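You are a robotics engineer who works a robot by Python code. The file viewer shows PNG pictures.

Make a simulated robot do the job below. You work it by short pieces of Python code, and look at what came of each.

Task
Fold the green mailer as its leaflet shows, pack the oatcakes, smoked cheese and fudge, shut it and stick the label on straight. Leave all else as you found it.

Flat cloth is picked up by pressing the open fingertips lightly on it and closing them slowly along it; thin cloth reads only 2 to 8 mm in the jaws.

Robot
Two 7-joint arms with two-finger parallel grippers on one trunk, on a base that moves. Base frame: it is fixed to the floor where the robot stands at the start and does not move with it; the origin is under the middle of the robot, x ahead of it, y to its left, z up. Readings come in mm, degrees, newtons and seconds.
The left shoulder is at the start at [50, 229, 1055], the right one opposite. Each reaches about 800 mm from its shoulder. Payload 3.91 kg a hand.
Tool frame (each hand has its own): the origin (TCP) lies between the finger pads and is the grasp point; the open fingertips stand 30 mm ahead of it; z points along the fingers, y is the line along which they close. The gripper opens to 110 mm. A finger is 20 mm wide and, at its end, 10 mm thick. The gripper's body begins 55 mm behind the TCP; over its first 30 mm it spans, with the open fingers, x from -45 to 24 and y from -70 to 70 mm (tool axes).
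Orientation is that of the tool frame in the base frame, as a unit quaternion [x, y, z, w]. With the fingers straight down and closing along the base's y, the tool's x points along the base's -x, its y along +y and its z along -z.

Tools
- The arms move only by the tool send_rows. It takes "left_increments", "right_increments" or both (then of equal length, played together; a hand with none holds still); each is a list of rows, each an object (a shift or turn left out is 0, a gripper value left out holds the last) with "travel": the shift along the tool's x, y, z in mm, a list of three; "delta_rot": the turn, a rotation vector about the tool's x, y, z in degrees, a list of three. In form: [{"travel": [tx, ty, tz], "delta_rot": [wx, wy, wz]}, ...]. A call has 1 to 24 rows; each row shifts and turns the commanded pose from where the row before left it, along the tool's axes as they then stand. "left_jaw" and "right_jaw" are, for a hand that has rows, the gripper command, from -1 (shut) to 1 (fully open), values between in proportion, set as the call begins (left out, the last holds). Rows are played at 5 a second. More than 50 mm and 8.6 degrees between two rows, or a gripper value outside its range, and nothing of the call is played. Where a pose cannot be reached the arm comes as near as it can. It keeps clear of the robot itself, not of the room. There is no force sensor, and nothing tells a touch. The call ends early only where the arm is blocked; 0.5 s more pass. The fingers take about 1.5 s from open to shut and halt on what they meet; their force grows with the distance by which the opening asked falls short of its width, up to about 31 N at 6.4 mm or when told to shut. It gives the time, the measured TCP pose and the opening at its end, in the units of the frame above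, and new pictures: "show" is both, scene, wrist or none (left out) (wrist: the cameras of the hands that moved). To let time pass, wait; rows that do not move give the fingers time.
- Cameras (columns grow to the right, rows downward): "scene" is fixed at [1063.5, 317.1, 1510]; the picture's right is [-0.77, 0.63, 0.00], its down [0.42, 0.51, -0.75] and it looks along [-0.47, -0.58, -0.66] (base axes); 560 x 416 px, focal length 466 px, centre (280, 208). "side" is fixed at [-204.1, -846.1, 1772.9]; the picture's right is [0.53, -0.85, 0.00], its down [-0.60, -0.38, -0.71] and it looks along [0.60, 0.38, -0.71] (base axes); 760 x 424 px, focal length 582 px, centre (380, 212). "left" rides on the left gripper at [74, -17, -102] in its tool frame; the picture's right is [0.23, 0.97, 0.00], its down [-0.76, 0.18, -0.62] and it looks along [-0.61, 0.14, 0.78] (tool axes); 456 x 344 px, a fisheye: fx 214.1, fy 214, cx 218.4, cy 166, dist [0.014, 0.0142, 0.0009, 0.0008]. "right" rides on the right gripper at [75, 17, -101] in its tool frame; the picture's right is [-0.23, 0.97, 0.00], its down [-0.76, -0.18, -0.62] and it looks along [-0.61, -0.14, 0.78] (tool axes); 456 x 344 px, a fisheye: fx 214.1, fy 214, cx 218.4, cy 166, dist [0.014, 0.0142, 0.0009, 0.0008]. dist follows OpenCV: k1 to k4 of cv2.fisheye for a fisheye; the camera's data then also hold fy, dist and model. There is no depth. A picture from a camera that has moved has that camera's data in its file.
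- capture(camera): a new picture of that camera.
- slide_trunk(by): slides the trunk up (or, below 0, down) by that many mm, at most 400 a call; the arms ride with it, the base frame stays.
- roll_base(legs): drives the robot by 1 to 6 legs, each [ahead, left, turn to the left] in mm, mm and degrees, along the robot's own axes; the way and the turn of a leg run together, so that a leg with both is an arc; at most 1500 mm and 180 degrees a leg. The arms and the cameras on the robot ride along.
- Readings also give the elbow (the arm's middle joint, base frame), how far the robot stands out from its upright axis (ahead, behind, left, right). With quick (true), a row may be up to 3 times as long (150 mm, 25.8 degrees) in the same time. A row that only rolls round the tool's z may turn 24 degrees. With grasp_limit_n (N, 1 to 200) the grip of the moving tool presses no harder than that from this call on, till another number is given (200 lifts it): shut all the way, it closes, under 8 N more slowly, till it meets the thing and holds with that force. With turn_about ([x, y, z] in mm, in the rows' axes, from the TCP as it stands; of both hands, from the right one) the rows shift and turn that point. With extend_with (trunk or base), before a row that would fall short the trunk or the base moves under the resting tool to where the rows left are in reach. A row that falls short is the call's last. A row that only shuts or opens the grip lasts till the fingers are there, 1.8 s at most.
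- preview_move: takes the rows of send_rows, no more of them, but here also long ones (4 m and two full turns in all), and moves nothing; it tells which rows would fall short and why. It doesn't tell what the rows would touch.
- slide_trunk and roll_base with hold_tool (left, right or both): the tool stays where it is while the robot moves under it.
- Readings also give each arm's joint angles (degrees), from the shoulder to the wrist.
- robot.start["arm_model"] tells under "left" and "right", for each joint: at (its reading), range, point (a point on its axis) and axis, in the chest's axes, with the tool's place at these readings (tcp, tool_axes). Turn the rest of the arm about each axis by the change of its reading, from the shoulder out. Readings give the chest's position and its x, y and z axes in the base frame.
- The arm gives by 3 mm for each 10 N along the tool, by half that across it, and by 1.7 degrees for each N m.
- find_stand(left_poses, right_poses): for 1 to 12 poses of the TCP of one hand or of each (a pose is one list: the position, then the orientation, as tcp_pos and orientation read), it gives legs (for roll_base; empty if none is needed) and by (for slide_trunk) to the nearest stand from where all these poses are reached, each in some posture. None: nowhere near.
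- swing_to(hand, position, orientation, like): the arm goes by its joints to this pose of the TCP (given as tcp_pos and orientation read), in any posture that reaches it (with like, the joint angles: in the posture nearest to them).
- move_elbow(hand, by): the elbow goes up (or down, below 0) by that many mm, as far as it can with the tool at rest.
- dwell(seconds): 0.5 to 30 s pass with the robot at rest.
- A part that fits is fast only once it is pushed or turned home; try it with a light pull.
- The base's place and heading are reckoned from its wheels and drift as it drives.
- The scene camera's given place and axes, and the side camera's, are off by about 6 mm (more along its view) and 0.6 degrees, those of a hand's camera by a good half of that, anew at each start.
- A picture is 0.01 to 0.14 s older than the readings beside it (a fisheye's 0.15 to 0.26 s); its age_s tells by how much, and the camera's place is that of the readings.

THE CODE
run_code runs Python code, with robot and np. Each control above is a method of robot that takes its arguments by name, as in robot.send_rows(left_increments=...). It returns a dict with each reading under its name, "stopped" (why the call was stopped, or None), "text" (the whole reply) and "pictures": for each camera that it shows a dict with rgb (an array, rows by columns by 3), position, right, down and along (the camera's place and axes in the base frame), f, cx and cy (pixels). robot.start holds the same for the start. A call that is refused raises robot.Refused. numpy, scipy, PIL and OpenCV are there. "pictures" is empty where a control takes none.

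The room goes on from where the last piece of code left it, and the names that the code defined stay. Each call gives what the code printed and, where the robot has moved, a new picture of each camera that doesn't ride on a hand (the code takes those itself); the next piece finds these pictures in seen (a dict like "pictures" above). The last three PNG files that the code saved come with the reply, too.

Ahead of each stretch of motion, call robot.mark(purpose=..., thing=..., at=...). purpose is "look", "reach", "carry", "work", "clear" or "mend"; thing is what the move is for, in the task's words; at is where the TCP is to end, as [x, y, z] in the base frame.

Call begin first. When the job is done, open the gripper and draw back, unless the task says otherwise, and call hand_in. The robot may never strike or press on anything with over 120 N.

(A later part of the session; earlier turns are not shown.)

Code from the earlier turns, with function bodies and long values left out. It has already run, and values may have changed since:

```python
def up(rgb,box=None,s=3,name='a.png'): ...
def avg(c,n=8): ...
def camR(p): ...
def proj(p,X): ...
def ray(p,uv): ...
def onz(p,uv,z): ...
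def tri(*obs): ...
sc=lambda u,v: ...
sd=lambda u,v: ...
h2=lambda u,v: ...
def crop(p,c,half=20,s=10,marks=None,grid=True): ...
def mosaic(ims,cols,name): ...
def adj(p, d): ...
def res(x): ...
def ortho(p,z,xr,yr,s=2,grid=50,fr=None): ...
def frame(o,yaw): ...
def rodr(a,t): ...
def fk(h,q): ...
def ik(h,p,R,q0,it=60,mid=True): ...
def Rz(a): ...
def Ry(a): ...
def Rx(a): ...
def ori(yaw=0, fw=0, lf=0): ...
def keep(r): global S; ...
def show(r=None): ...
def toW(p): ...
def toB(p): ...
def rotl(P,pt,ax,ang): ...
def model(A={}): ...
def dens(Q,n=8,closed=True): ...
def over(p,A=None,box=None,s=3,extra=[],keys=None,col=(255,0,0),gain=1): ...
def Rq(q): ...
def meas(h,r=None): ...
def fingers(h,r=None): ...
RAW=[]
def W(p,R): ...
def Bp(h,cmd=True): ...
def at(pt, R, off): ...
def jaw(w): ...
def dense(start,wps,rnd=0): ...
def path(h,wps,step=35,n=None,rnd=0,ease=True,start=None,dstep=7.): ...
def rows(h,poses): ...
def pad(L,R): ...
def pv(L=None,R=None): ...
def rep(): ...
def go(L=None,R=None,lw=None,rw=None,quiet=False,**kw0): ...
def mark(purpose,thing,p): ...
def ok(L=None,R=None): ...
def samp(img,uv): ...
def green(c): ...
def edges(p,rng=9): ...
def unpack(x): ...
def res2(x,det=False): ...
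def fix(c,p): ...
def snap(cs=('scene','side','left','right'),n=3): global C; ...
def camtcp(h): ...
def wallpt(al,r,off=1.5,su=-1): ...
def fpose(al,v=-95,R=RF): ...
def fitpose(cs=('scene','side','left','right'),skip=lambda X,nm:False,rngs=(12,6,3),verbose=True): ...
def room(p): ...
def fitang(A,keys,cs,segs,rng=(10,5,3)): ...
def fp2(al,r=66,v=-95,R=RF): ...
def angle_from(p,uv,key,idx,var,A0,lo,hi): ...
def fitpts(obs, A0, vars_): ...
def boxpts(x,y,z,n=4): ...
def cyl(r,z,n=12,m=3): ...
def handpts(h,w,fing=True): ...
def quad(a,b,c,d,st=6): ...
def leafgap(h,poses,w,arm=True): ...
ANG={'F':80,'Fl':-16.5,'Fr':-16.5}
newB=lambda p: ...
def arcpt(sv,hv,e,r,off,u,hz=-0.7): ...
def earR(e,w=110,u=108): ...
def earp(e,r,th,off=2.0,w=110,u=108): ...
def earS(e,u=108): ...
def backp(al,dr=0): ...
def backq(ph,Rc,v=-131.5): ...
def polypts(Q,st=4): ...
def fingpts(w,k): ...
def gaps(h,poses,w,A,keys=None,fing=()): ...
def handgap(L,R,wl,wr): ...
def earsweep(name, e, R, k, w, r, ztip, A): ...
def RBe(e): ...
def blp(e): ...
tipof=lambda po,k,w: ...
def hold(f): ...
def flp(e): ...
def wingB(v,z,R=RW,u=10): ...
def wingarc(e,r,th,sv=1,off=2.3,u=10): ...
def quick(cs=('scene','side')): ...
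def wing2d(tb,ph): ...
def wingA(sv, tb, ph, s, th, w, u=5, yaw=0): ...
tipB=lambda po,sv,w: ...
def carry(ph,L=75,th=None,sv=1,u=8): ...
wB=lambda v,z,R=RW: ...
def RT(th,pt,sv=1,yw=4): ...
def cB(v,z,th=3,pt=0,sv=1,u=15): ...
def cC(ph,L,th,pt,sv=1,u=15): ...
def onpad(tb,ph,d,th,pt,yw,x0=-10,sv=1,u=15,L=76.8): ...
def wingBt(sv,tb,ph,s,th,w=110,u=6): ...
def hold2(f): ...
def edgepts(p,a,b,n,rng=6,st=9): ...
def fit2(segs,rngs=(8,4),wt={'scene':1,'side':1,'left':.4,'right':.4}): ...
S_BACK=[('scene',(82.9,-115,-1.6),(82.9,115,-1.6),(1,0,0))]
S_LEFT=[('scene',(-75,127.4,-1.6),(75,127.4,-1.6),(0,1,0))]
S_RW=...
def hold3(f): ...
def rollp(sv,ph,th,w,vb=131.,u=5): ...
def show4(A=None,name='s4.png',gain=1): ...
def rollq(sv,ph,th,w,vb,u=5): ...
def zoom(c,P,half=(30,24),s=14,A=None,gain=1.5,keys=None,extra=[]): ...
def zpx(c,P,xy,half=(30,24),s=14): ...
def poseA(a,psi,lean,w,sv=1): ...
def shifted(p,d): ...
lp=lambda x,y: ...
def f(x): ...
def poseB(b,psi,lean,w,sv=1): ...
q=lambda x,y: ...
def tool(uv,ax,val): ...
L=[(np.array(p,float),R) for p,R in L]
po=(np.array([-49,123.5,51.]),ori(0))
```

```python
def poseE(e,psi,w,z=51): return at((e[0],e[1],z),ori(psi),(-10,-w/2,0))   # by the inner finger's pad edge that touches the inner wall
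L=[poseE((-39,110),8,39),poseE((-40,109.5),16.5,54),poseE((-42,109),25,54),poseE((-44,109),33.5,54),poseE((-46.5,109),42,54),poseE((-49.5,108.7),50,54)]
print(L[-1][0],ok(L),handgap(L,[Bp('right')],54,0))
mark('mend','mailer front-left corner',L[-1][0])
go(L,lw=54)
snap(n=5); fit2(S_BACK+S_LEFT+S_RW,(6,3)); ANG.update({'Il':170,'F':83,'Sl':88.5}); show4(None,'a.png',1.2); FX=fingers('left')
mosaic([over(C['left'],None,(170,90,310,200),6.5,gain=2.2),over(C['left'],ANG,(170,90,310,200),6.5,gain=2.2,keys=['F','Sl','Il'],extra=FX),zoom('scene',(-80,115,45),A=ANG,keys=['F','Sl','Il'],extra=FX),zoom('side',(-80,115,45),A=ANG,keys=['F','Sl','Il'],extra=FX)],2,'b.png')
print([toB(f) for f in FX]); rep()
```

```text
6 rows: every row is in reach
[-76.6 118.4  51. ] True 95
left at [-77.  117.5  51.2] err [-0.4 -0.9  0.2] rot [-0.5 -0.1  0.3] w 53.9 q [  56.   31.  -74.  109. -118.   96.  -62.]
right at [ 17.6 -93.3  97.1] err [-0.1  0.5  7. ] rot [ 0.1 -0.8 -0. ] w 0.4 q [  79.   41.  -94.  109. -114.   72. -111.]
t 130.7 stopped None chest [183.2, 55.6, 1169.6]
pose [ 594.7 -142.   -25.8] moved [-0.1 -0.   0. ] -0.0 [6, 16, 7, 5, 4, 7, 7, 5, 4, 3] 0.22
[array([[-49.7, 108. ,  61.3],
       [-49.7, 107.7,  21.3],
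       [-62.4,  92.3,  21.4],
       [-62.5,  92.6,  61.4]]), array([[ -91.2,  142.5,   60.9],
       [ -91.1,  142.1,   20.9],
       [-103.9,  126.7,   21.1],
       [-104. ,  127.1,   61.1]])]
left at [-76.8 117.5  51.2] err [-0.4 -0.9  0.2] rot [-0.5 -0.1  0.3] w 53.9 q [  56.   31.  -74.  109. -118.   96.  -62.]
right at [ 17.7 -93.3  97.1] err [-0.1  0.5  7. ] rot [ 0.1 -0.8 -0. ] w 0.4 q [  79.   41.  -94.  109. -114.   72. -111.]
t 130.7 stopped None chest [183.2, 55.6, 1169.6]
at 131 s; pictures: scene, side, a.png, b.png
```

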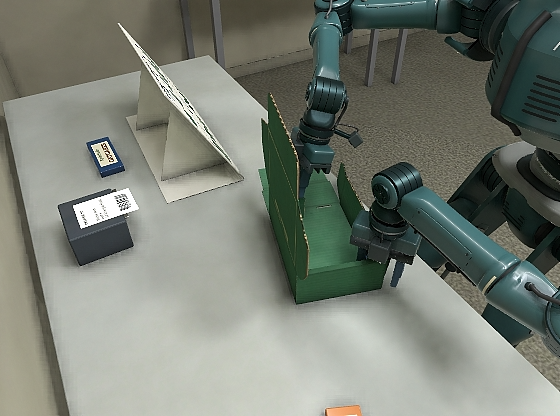

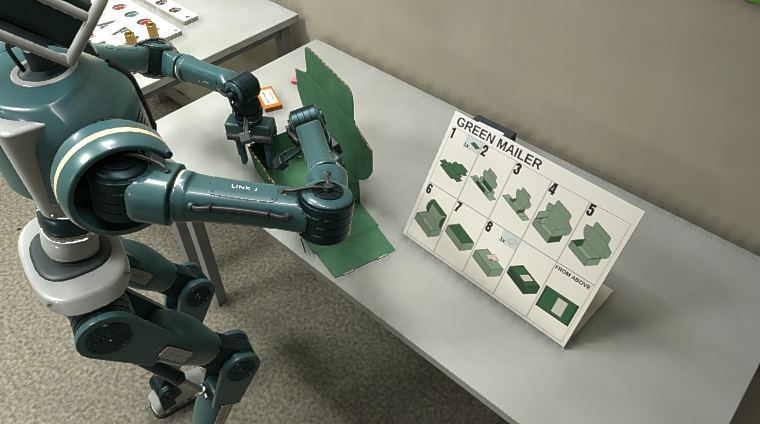

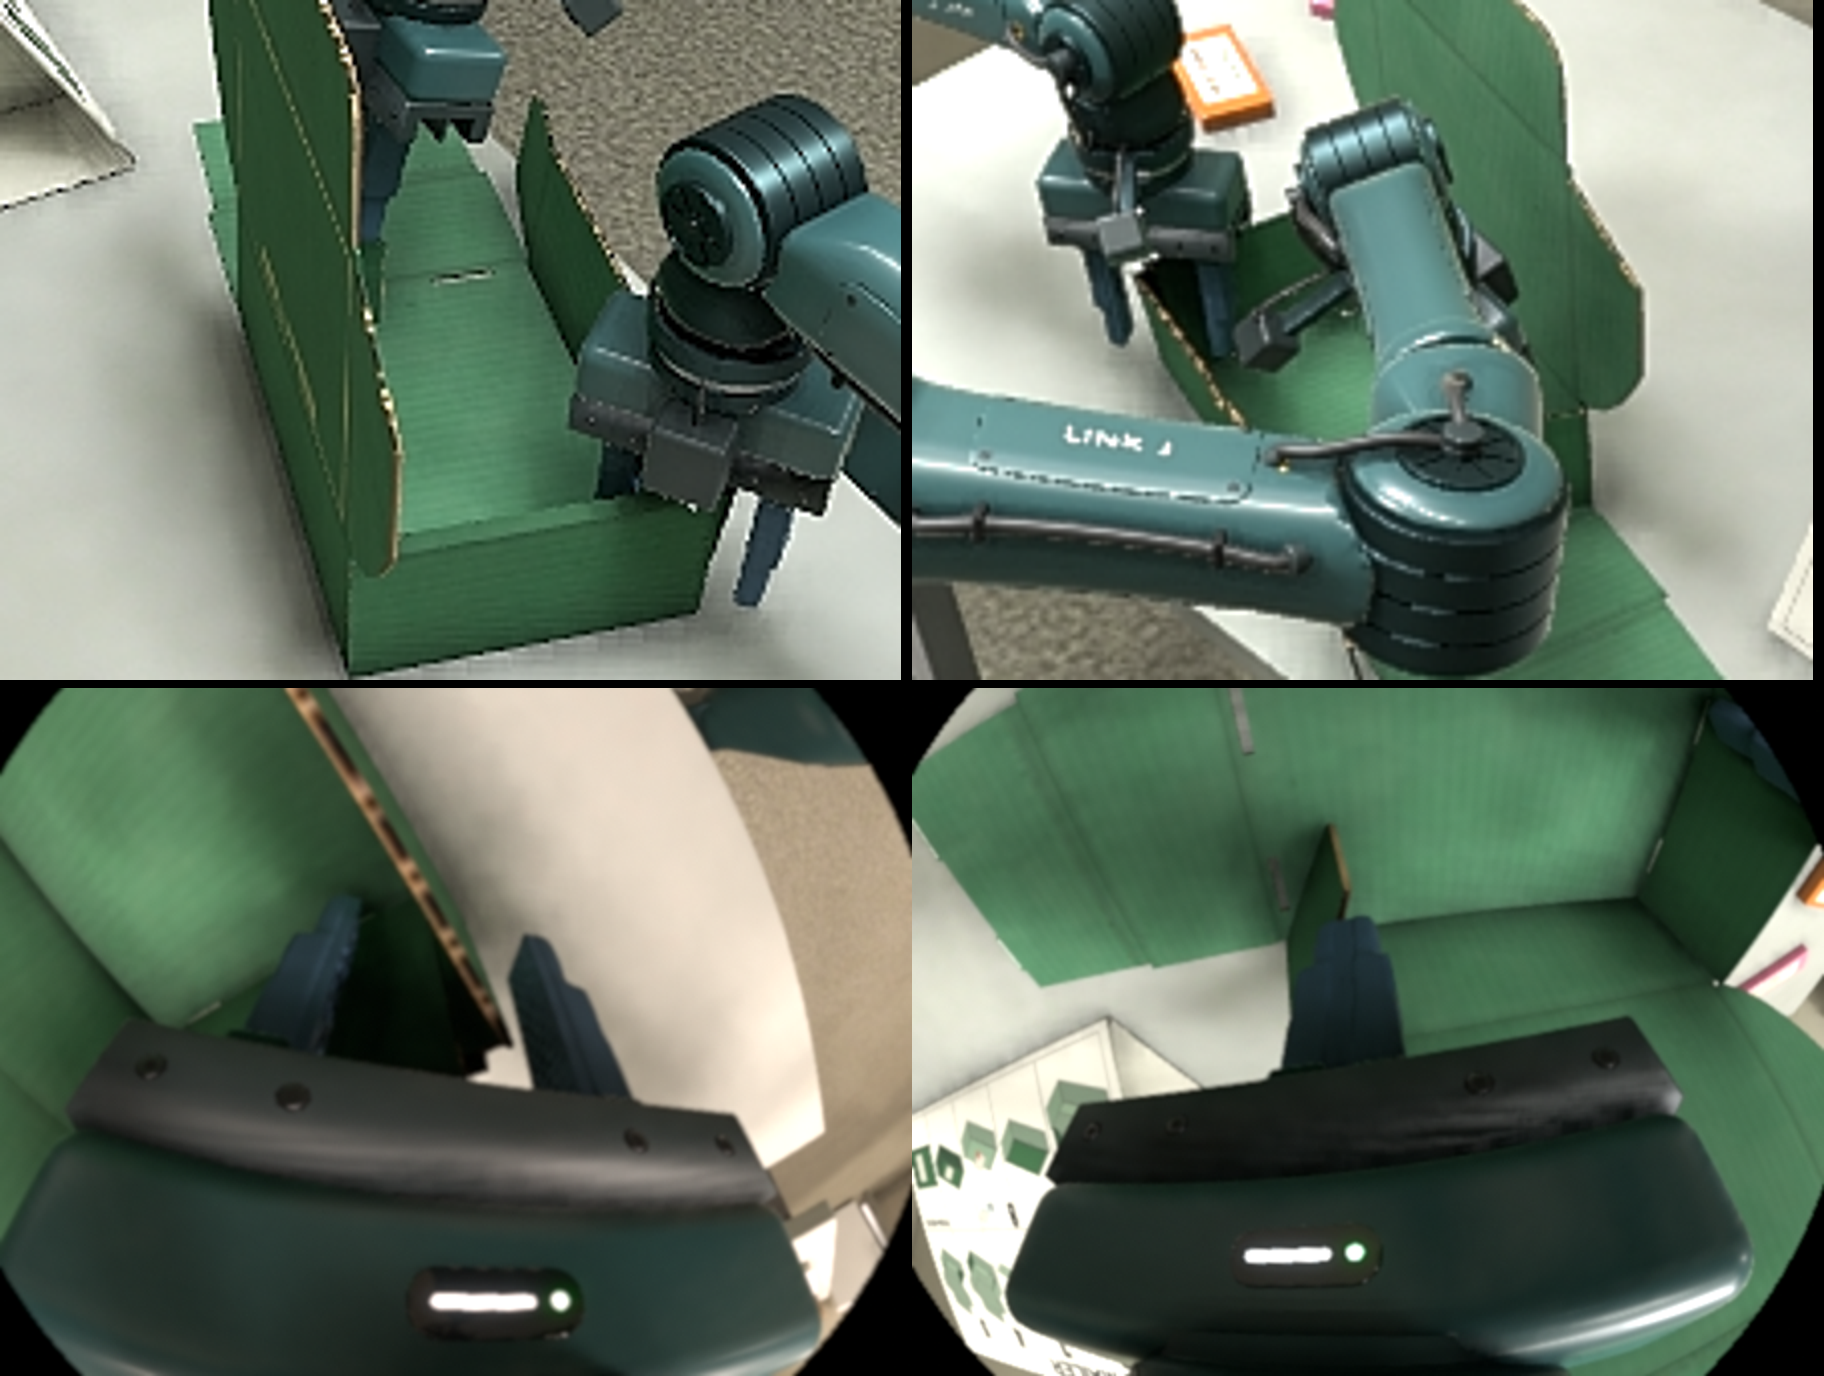

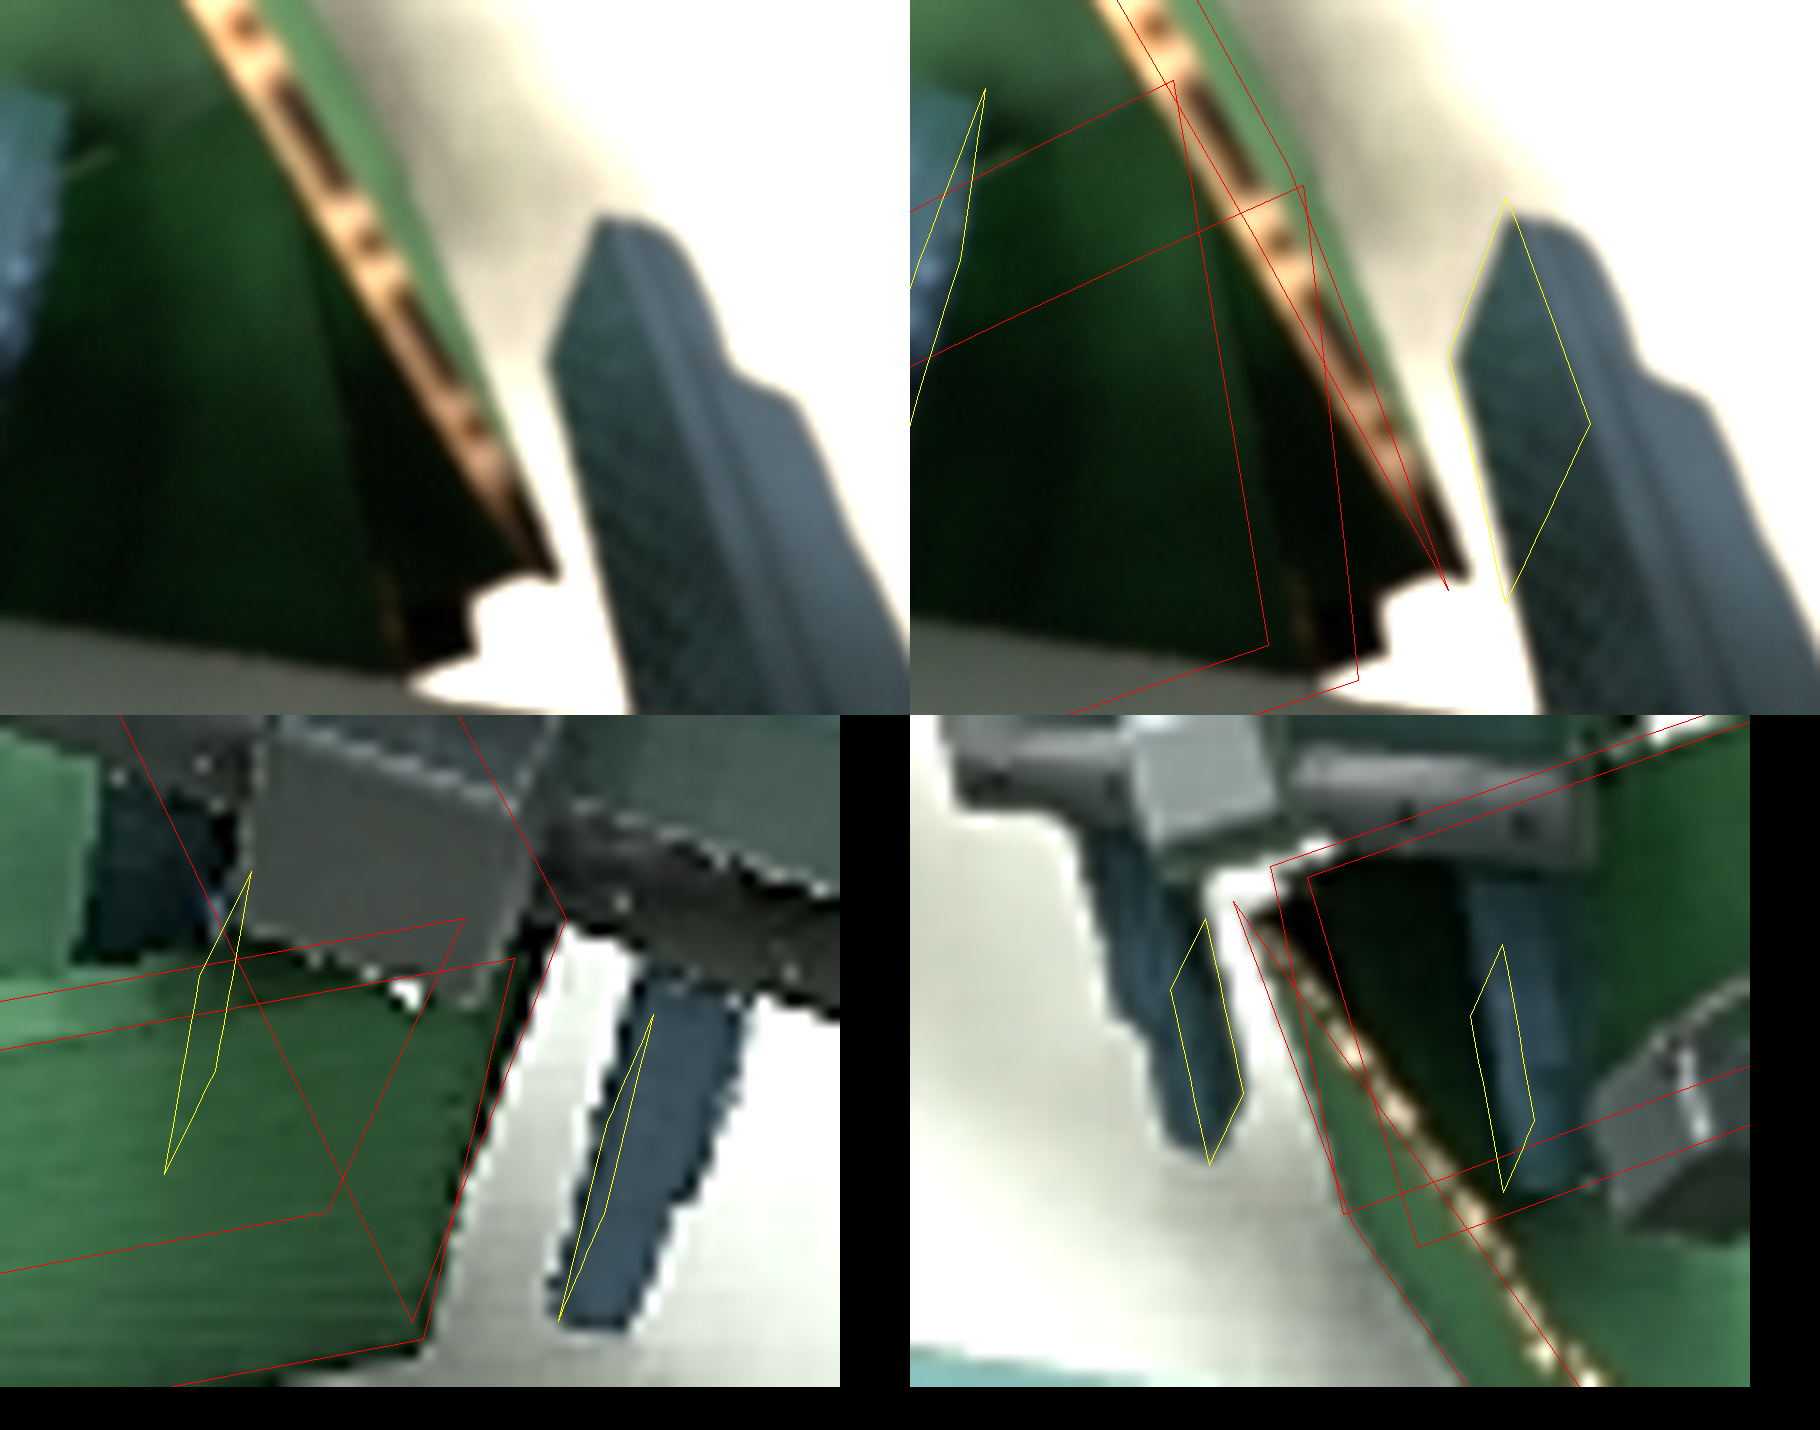

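```python
P=lambda u,v,z,R:(np.array([u,v,z],float),R)
L=[P(-76,118,49,ori(47)),P(-77,118.7,47,ori(45)),P(-77.5,119,46,ori(45)),P(-77.5,119,42,ori(45)),P(-77.5,119,37,ori(45)),P(-77.5,119,32,ori(45)),P(-77.5,119,28,ori(45))]
mark('work','mailer left inner wall and tabs',L[-1][0])
go(L,lw=0,grasp_limit_n=24)
snap(n=8); ANG.update({'Il':180,'F':89,'Sl':90}); show4(None,'a.png',1.2)
mosaic([zoom('right',(43,118,0),(20,20),22,gain=3.2),zoom('right',(-43,118,0),(20,20),22,gain=3.2),over(C['left'],None,(130,70,290,200),5.5,gain=2.6),zoom('side',(-60,115,45),(31,26),14,gain=2.5)],2,'b.png')
```

```text
left at [-80.  119.   35.2] err [-2.5  0.   7.2] rot [-0.8 -0.6 -0.3] w 19.6 q [  55.   31.  -76.  108. -120.   93.  -68.]
right at [ 17.3 -93.2  97.3] err [-0.5  0.6  7.2] rot [-0.1 -1.  -0.1] w 0.4 q [  79.   41.  -94.  109. -114.   72. -111.]
t 132.4 stopped None chest [181.0, 57.7, 1170.9]
at 133 s; pictures: scene, side, a.png, b.png
```

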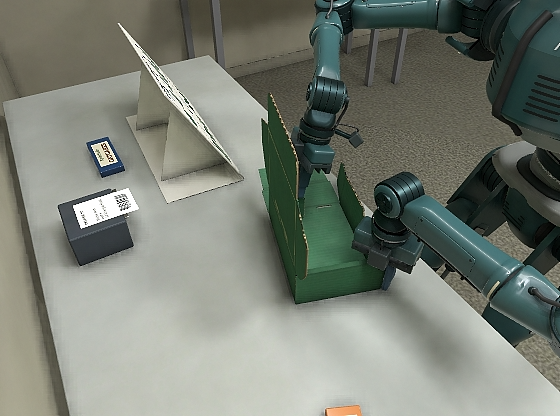

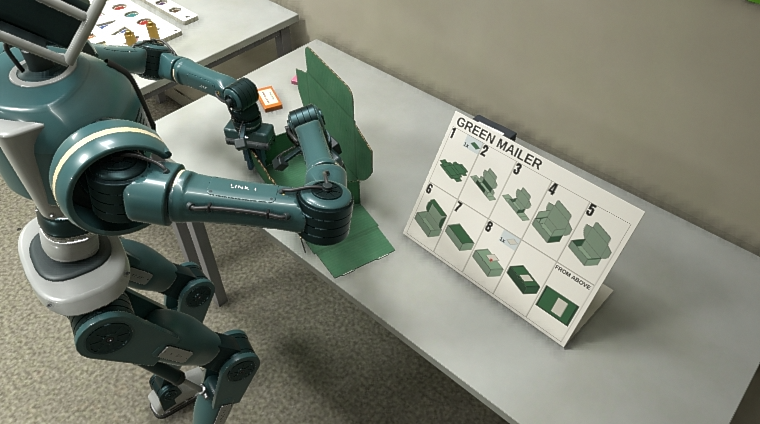

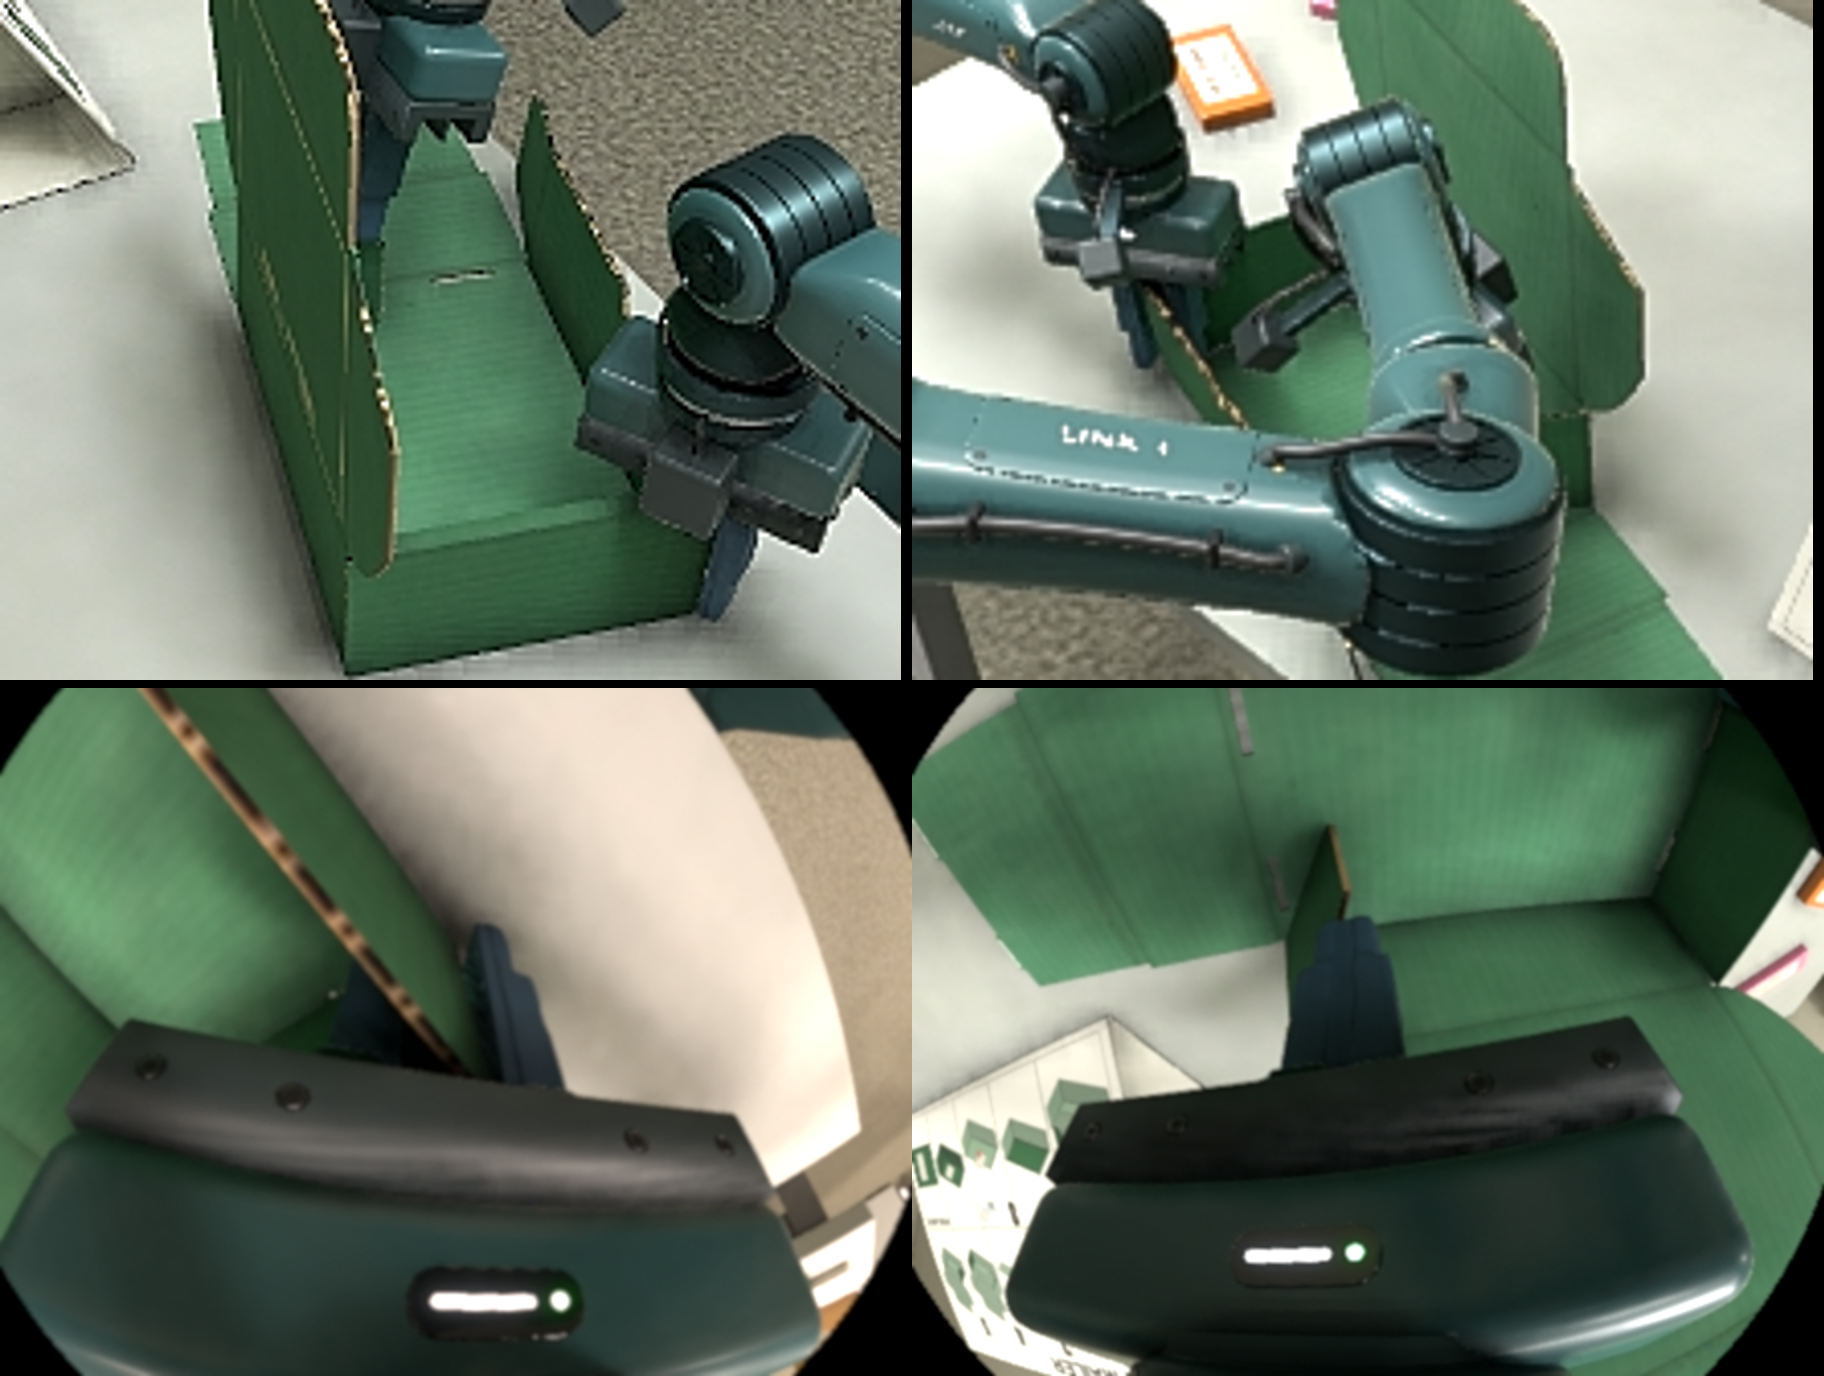

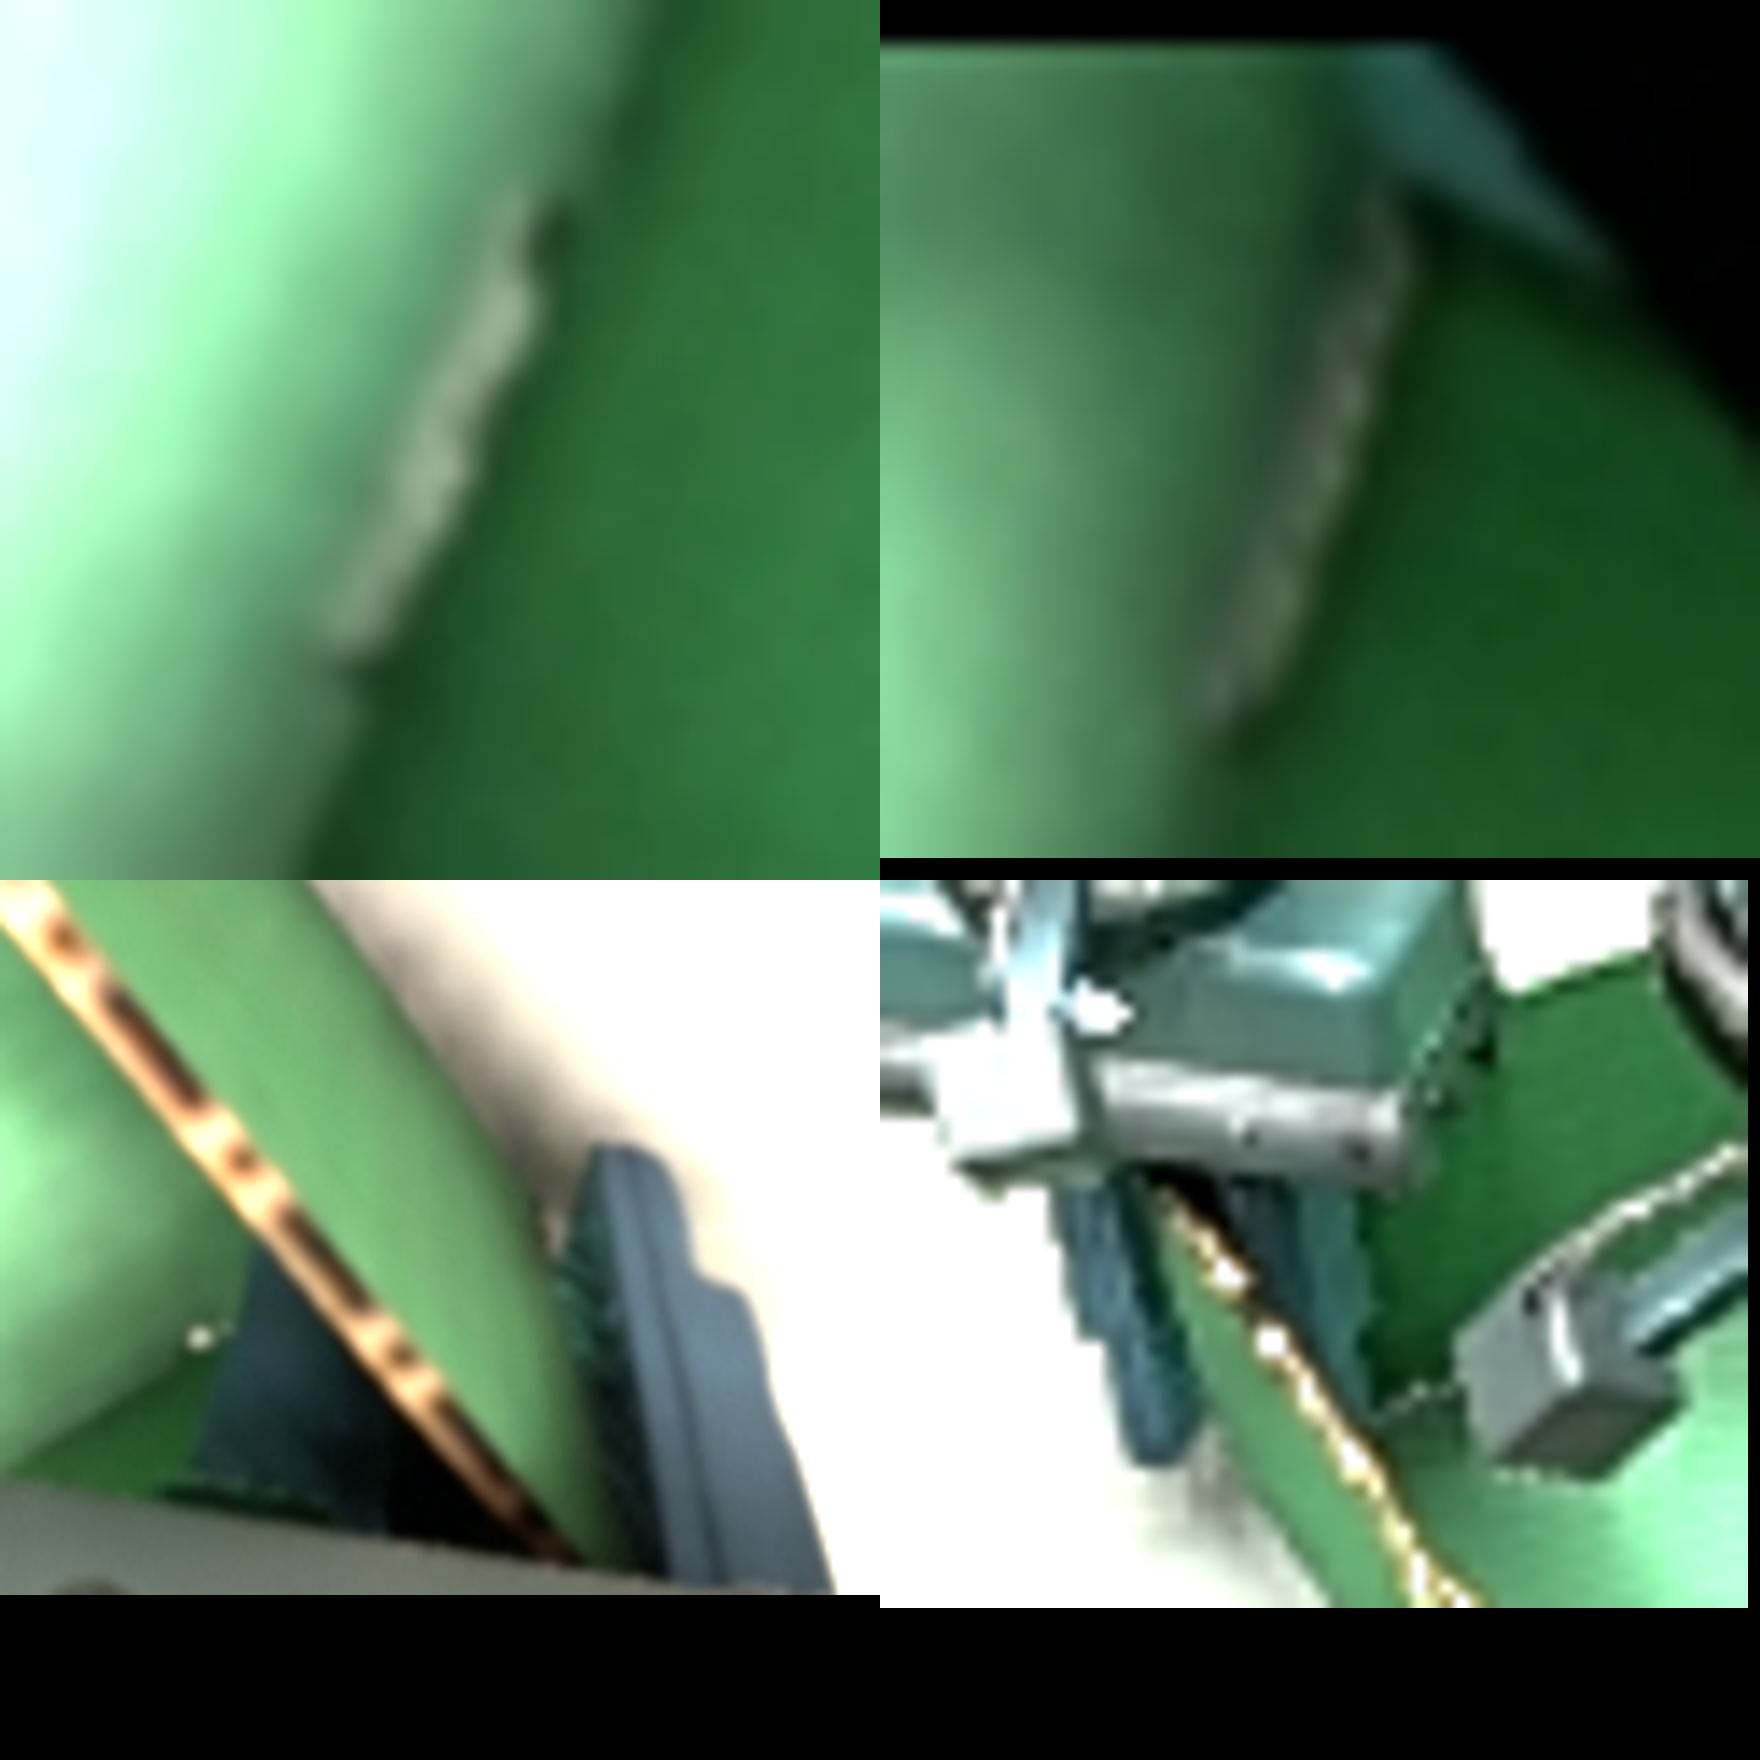

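```python
fit2(S_BACK+S_LEFT+S_RW,(4,3))
print([round(r[1]['time'],1) for r in RAW[-6:]])
def old(i,c): return fix(c,RAW[i][0][c])
def zoomp(p,P,half,s,gain=2,A=None,keys=None,extra=[]):
    uv=proj(C[p[1]] if p[1] in('scene','side') else old(*p),toW(P)); b=(int(uv[0]-half[0]),int(uv[1]-half[1]),int(uv[0]+half[0]),int(uv[1]+half[1]))
    return over(old(*p),A,b,s,gain=gain,keys=keys,extra=extra)
mosaic([zoomp((i,'scene'),(45,123,75),(20,12),22,2.2) for i in(-4,-1)]+[zoomp((i,'right'),(60,121,75),(20,12),22,2.2) for i in(-4,-1)]+[zoomp((i,'side'),(-85,60,70),(20,12),22,2.2,A={**ANG,'F':90},keys=['F']) for i in(-4,-1)],2,'a.png')
mosaic([over(C['left'],{**ANG,'F':f_},(40,0,290,200),3.6,gain=1.6,keys=['F','base']) for f_ in(84,87,90)],2,'b.png')
```

```text
pose [ 594.8 -142.3  -26. ] moved [ 0.3 -0.2  0. ] -0.17 [5, 16, 7, 5, 4, 7, 7, 5, 4, 3] 0.24
[126.7, 127.9, 127.9, 129.1, 130.7, 132.4]
at 133 s; pictures: a.png, b.png
```

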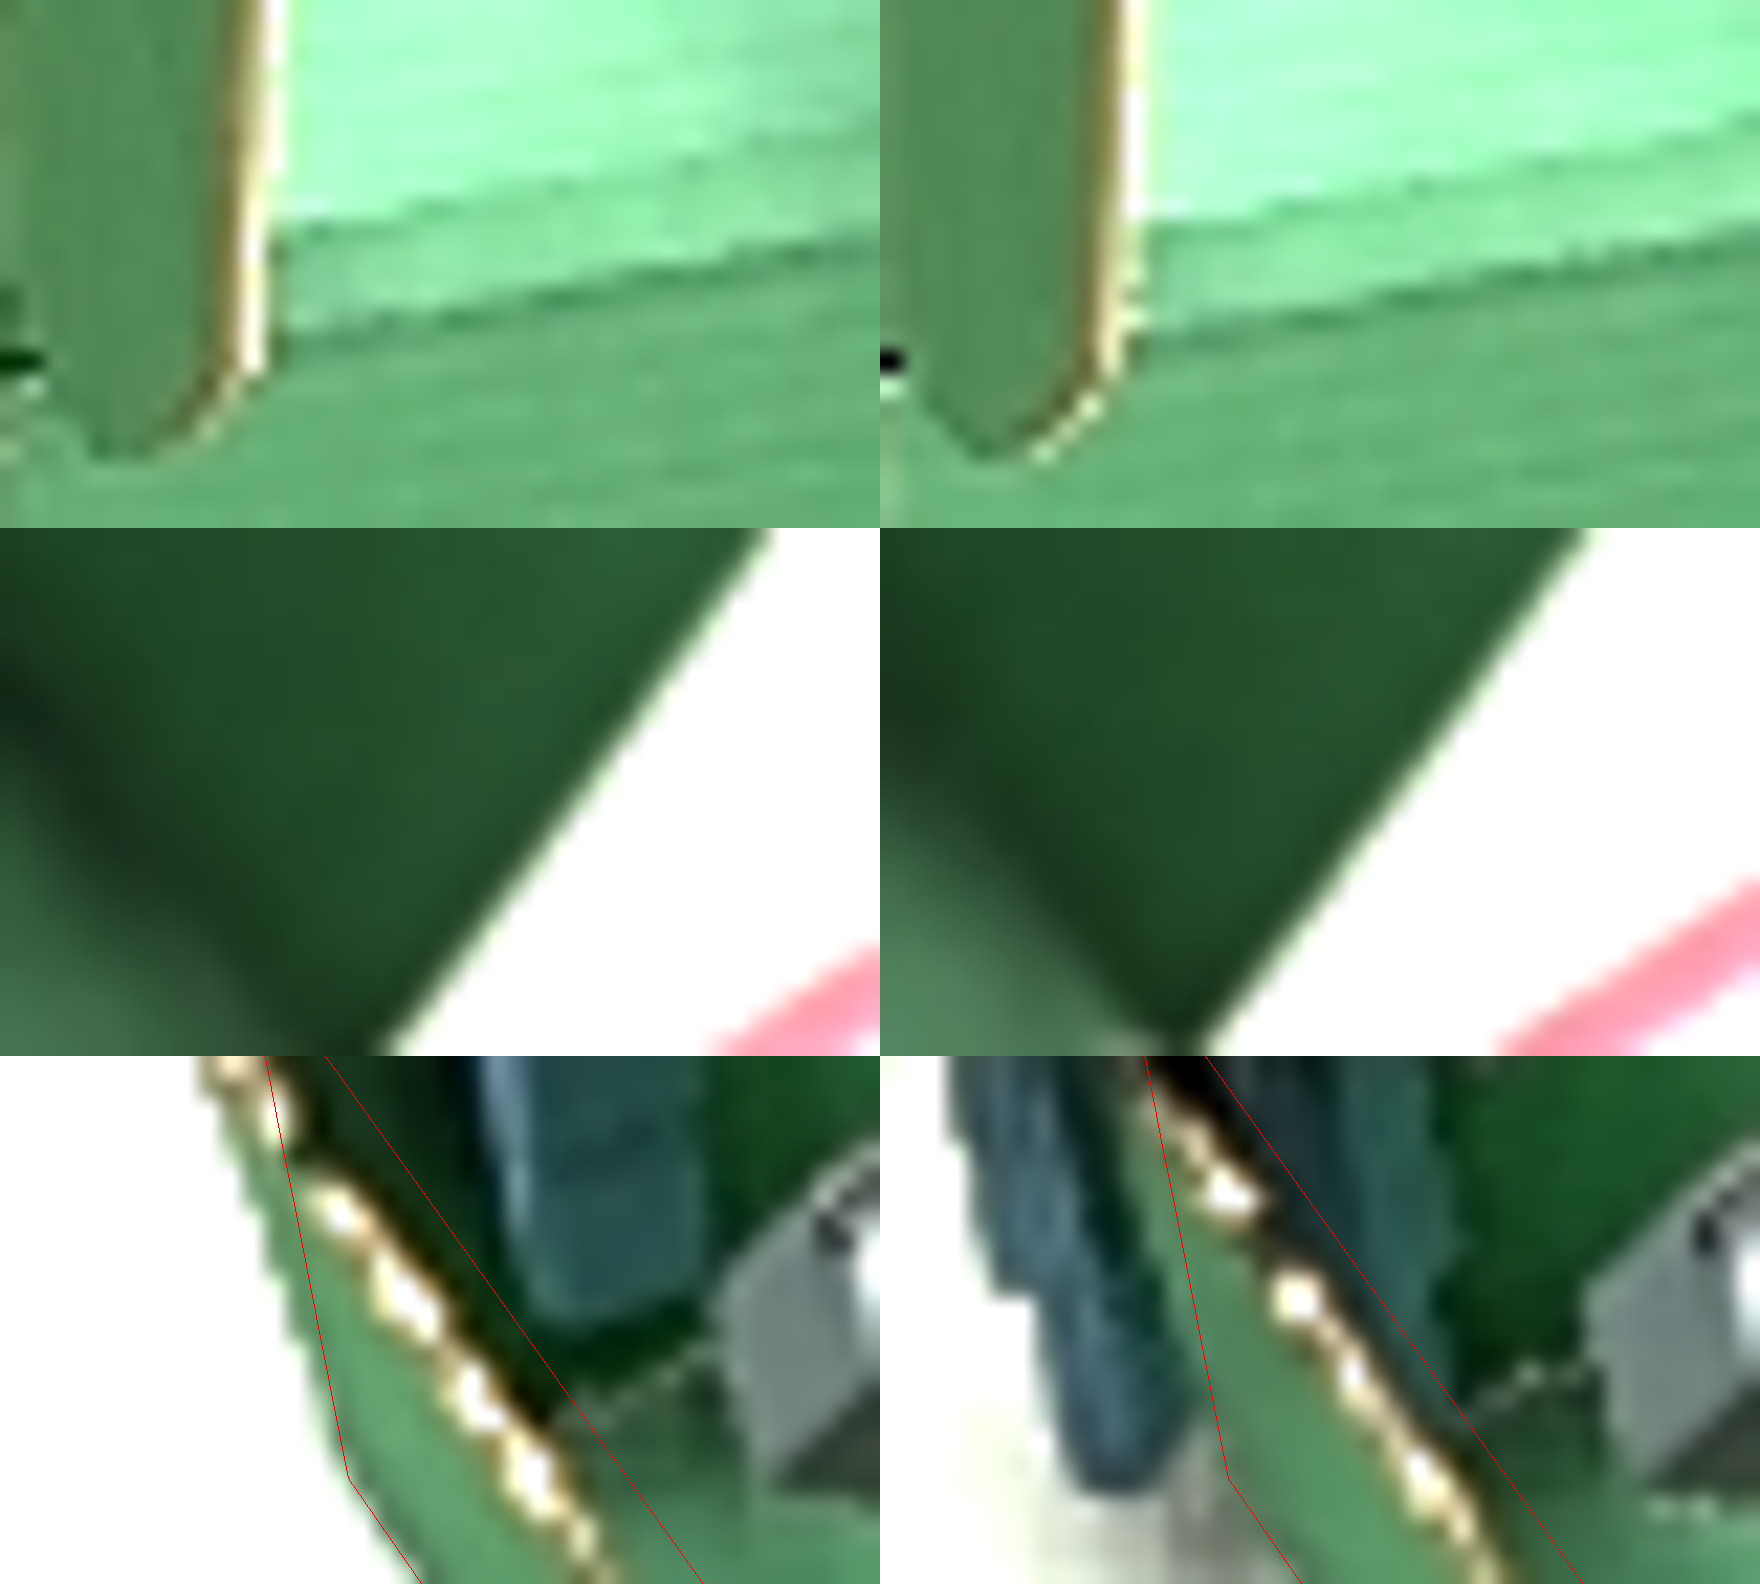

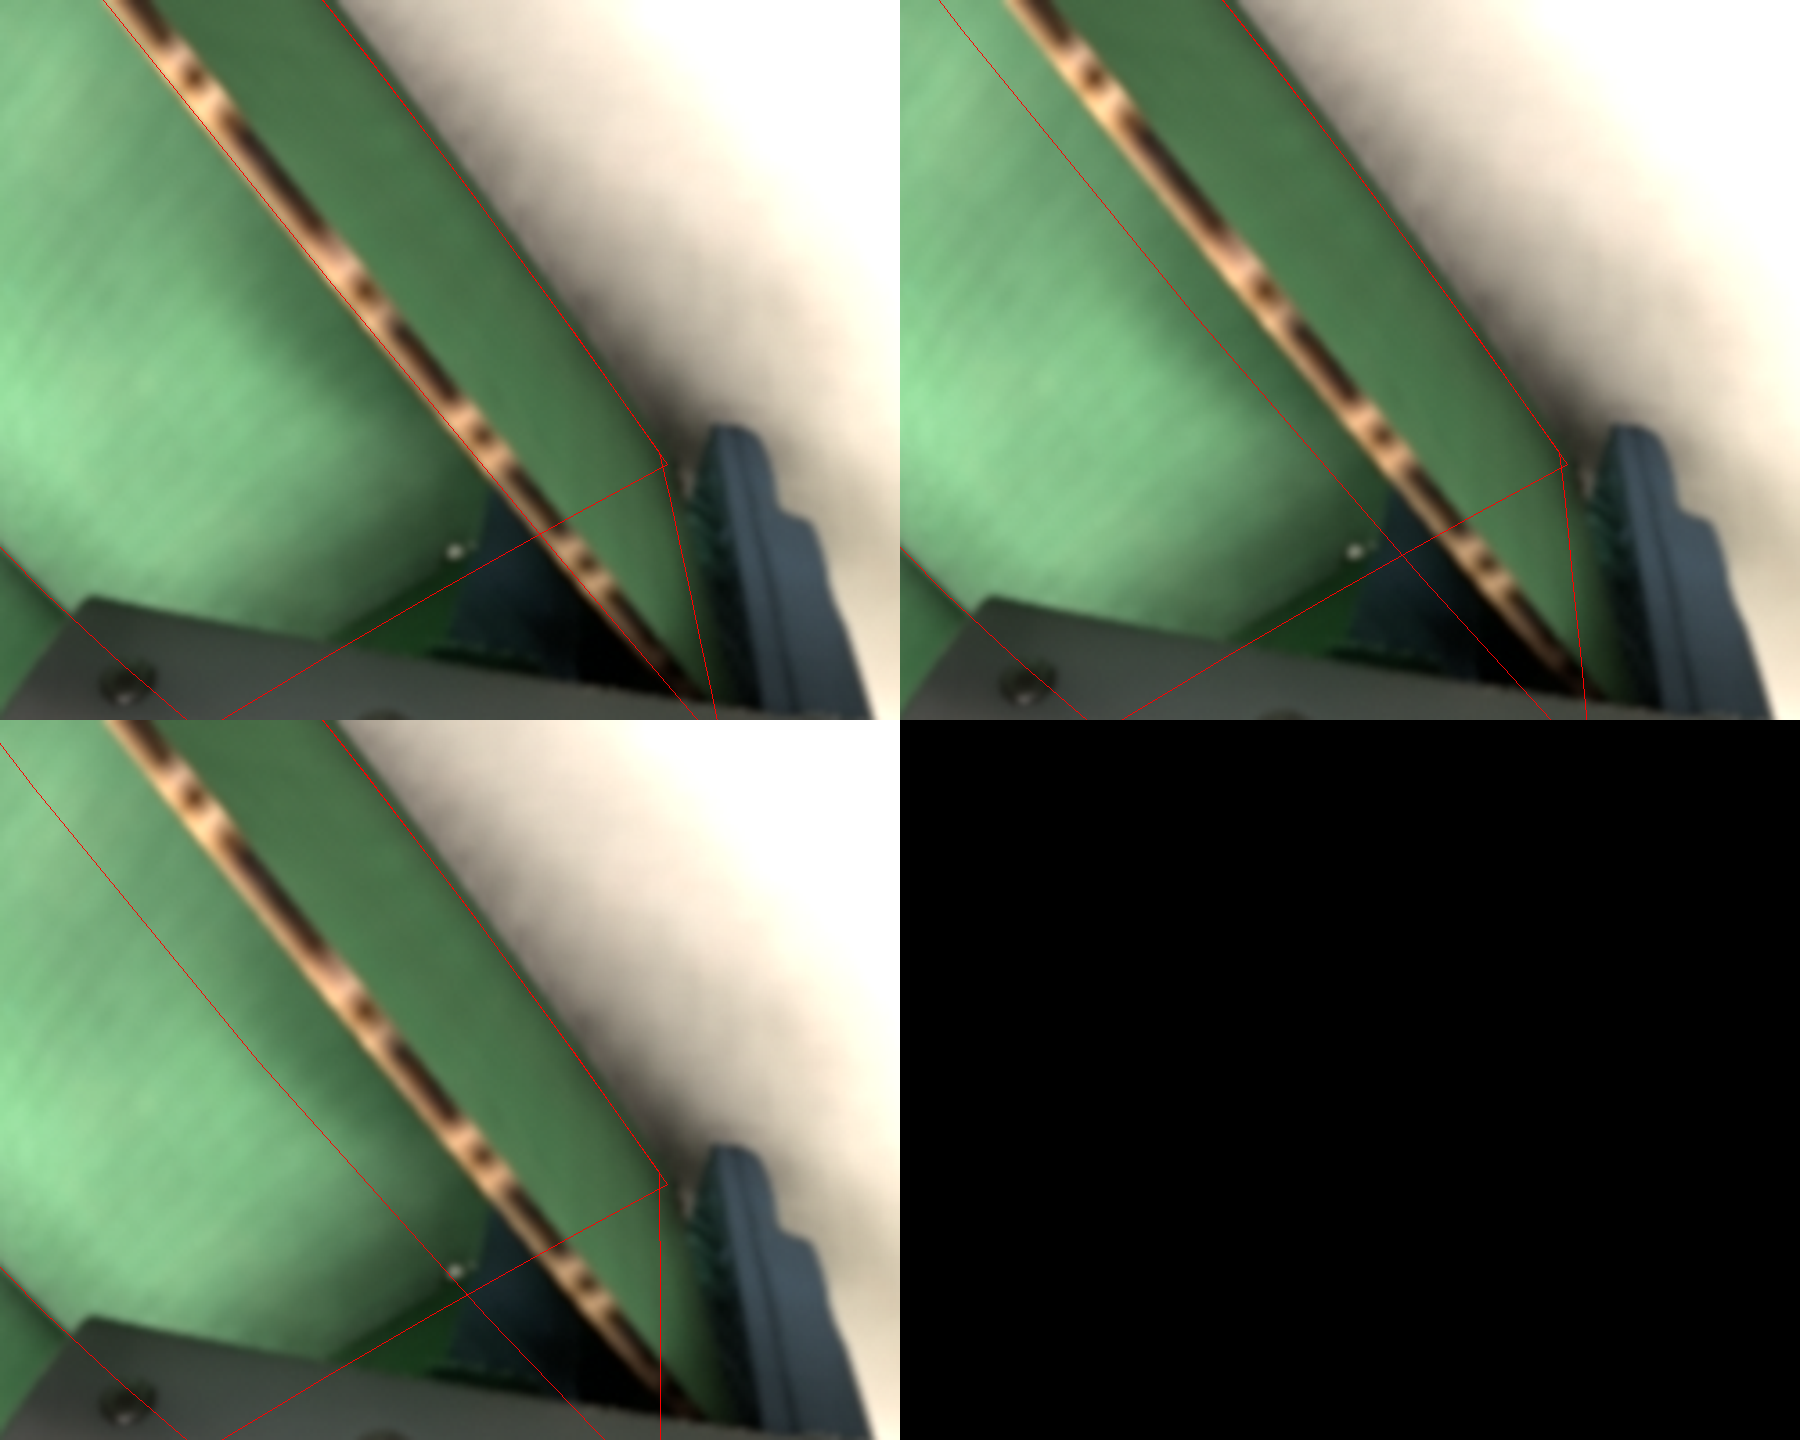

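```python
def poseP(pv_,psi,lean,pitch,w=27,sv=1): return at((pv_[0],sv*pv_[1],pv_[2]),Rx(sv*pitch)@Rz(sv*psi)@ori(0,0,sv*lean),(-10,-sv*w/2,-35))
tab=[((-60,114.5,78),47,0,0),((-60,114,78),55,1,0),((-60.5,114,78),63,2.5,0),((-60,113,78),71,5,0),((-58,112.5,78),78.5,8,0),((-56.5,112.5,78.5),85,12,1.5),((-55,112,79),90,15,3),((-55,116,79),90,15,3),((-55,119,78),90,15,3),((-55,119,72),90,15,3),((-55,119,66),90,15,3),((-55,119,61),90,15,3)]
L=[poseP(*a) for a in tab]
for po in L[::2]+L[-1:]: print(po[0],'tipA',po[0]+po[1]@[-10,-13.5,30],'palm',po[0]+po[1]@[-15,-62,-55])
print(ok(L),handgap(L,[Bp('right')],27,0),gaps('left',L,27,ANG,keys=['lid','Dl','B']))
```

```text
[-76.7 116.4  43. ] tipA [-60.  114.5  13. ] palm [-21.1  85.1  98. ]
[-78.4 111.9  43.6] tipA [-63.  115.3  13.1] palm [-14.3  96.1  95.9]
[-77.9 106.3  45.2] tipA [-66.9 114.3  13.6] palm [ -7.2 107.3  91.1]
[-77.1 103.6  48.2] tipA [-71.8 115.3  16.3] palm [ -3.  116.6  86. ]
[-77.1 110.6  47.2] tipA [-71.8 122.3  15.3] palm [ -3.  123.6  85. ]
[-77.1 110.6  35.2] tipA [-71.8 122.3   3.3] palm [ -3.  123.6  73. ]
[-77.1 110.6  30.2] tipA [-71.8 122.3  -1.7] palm [ -3.  123.6  68. ]
12 rows: every row is in reach
True 36 {}
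at 133 s; pictures: scene, side
```

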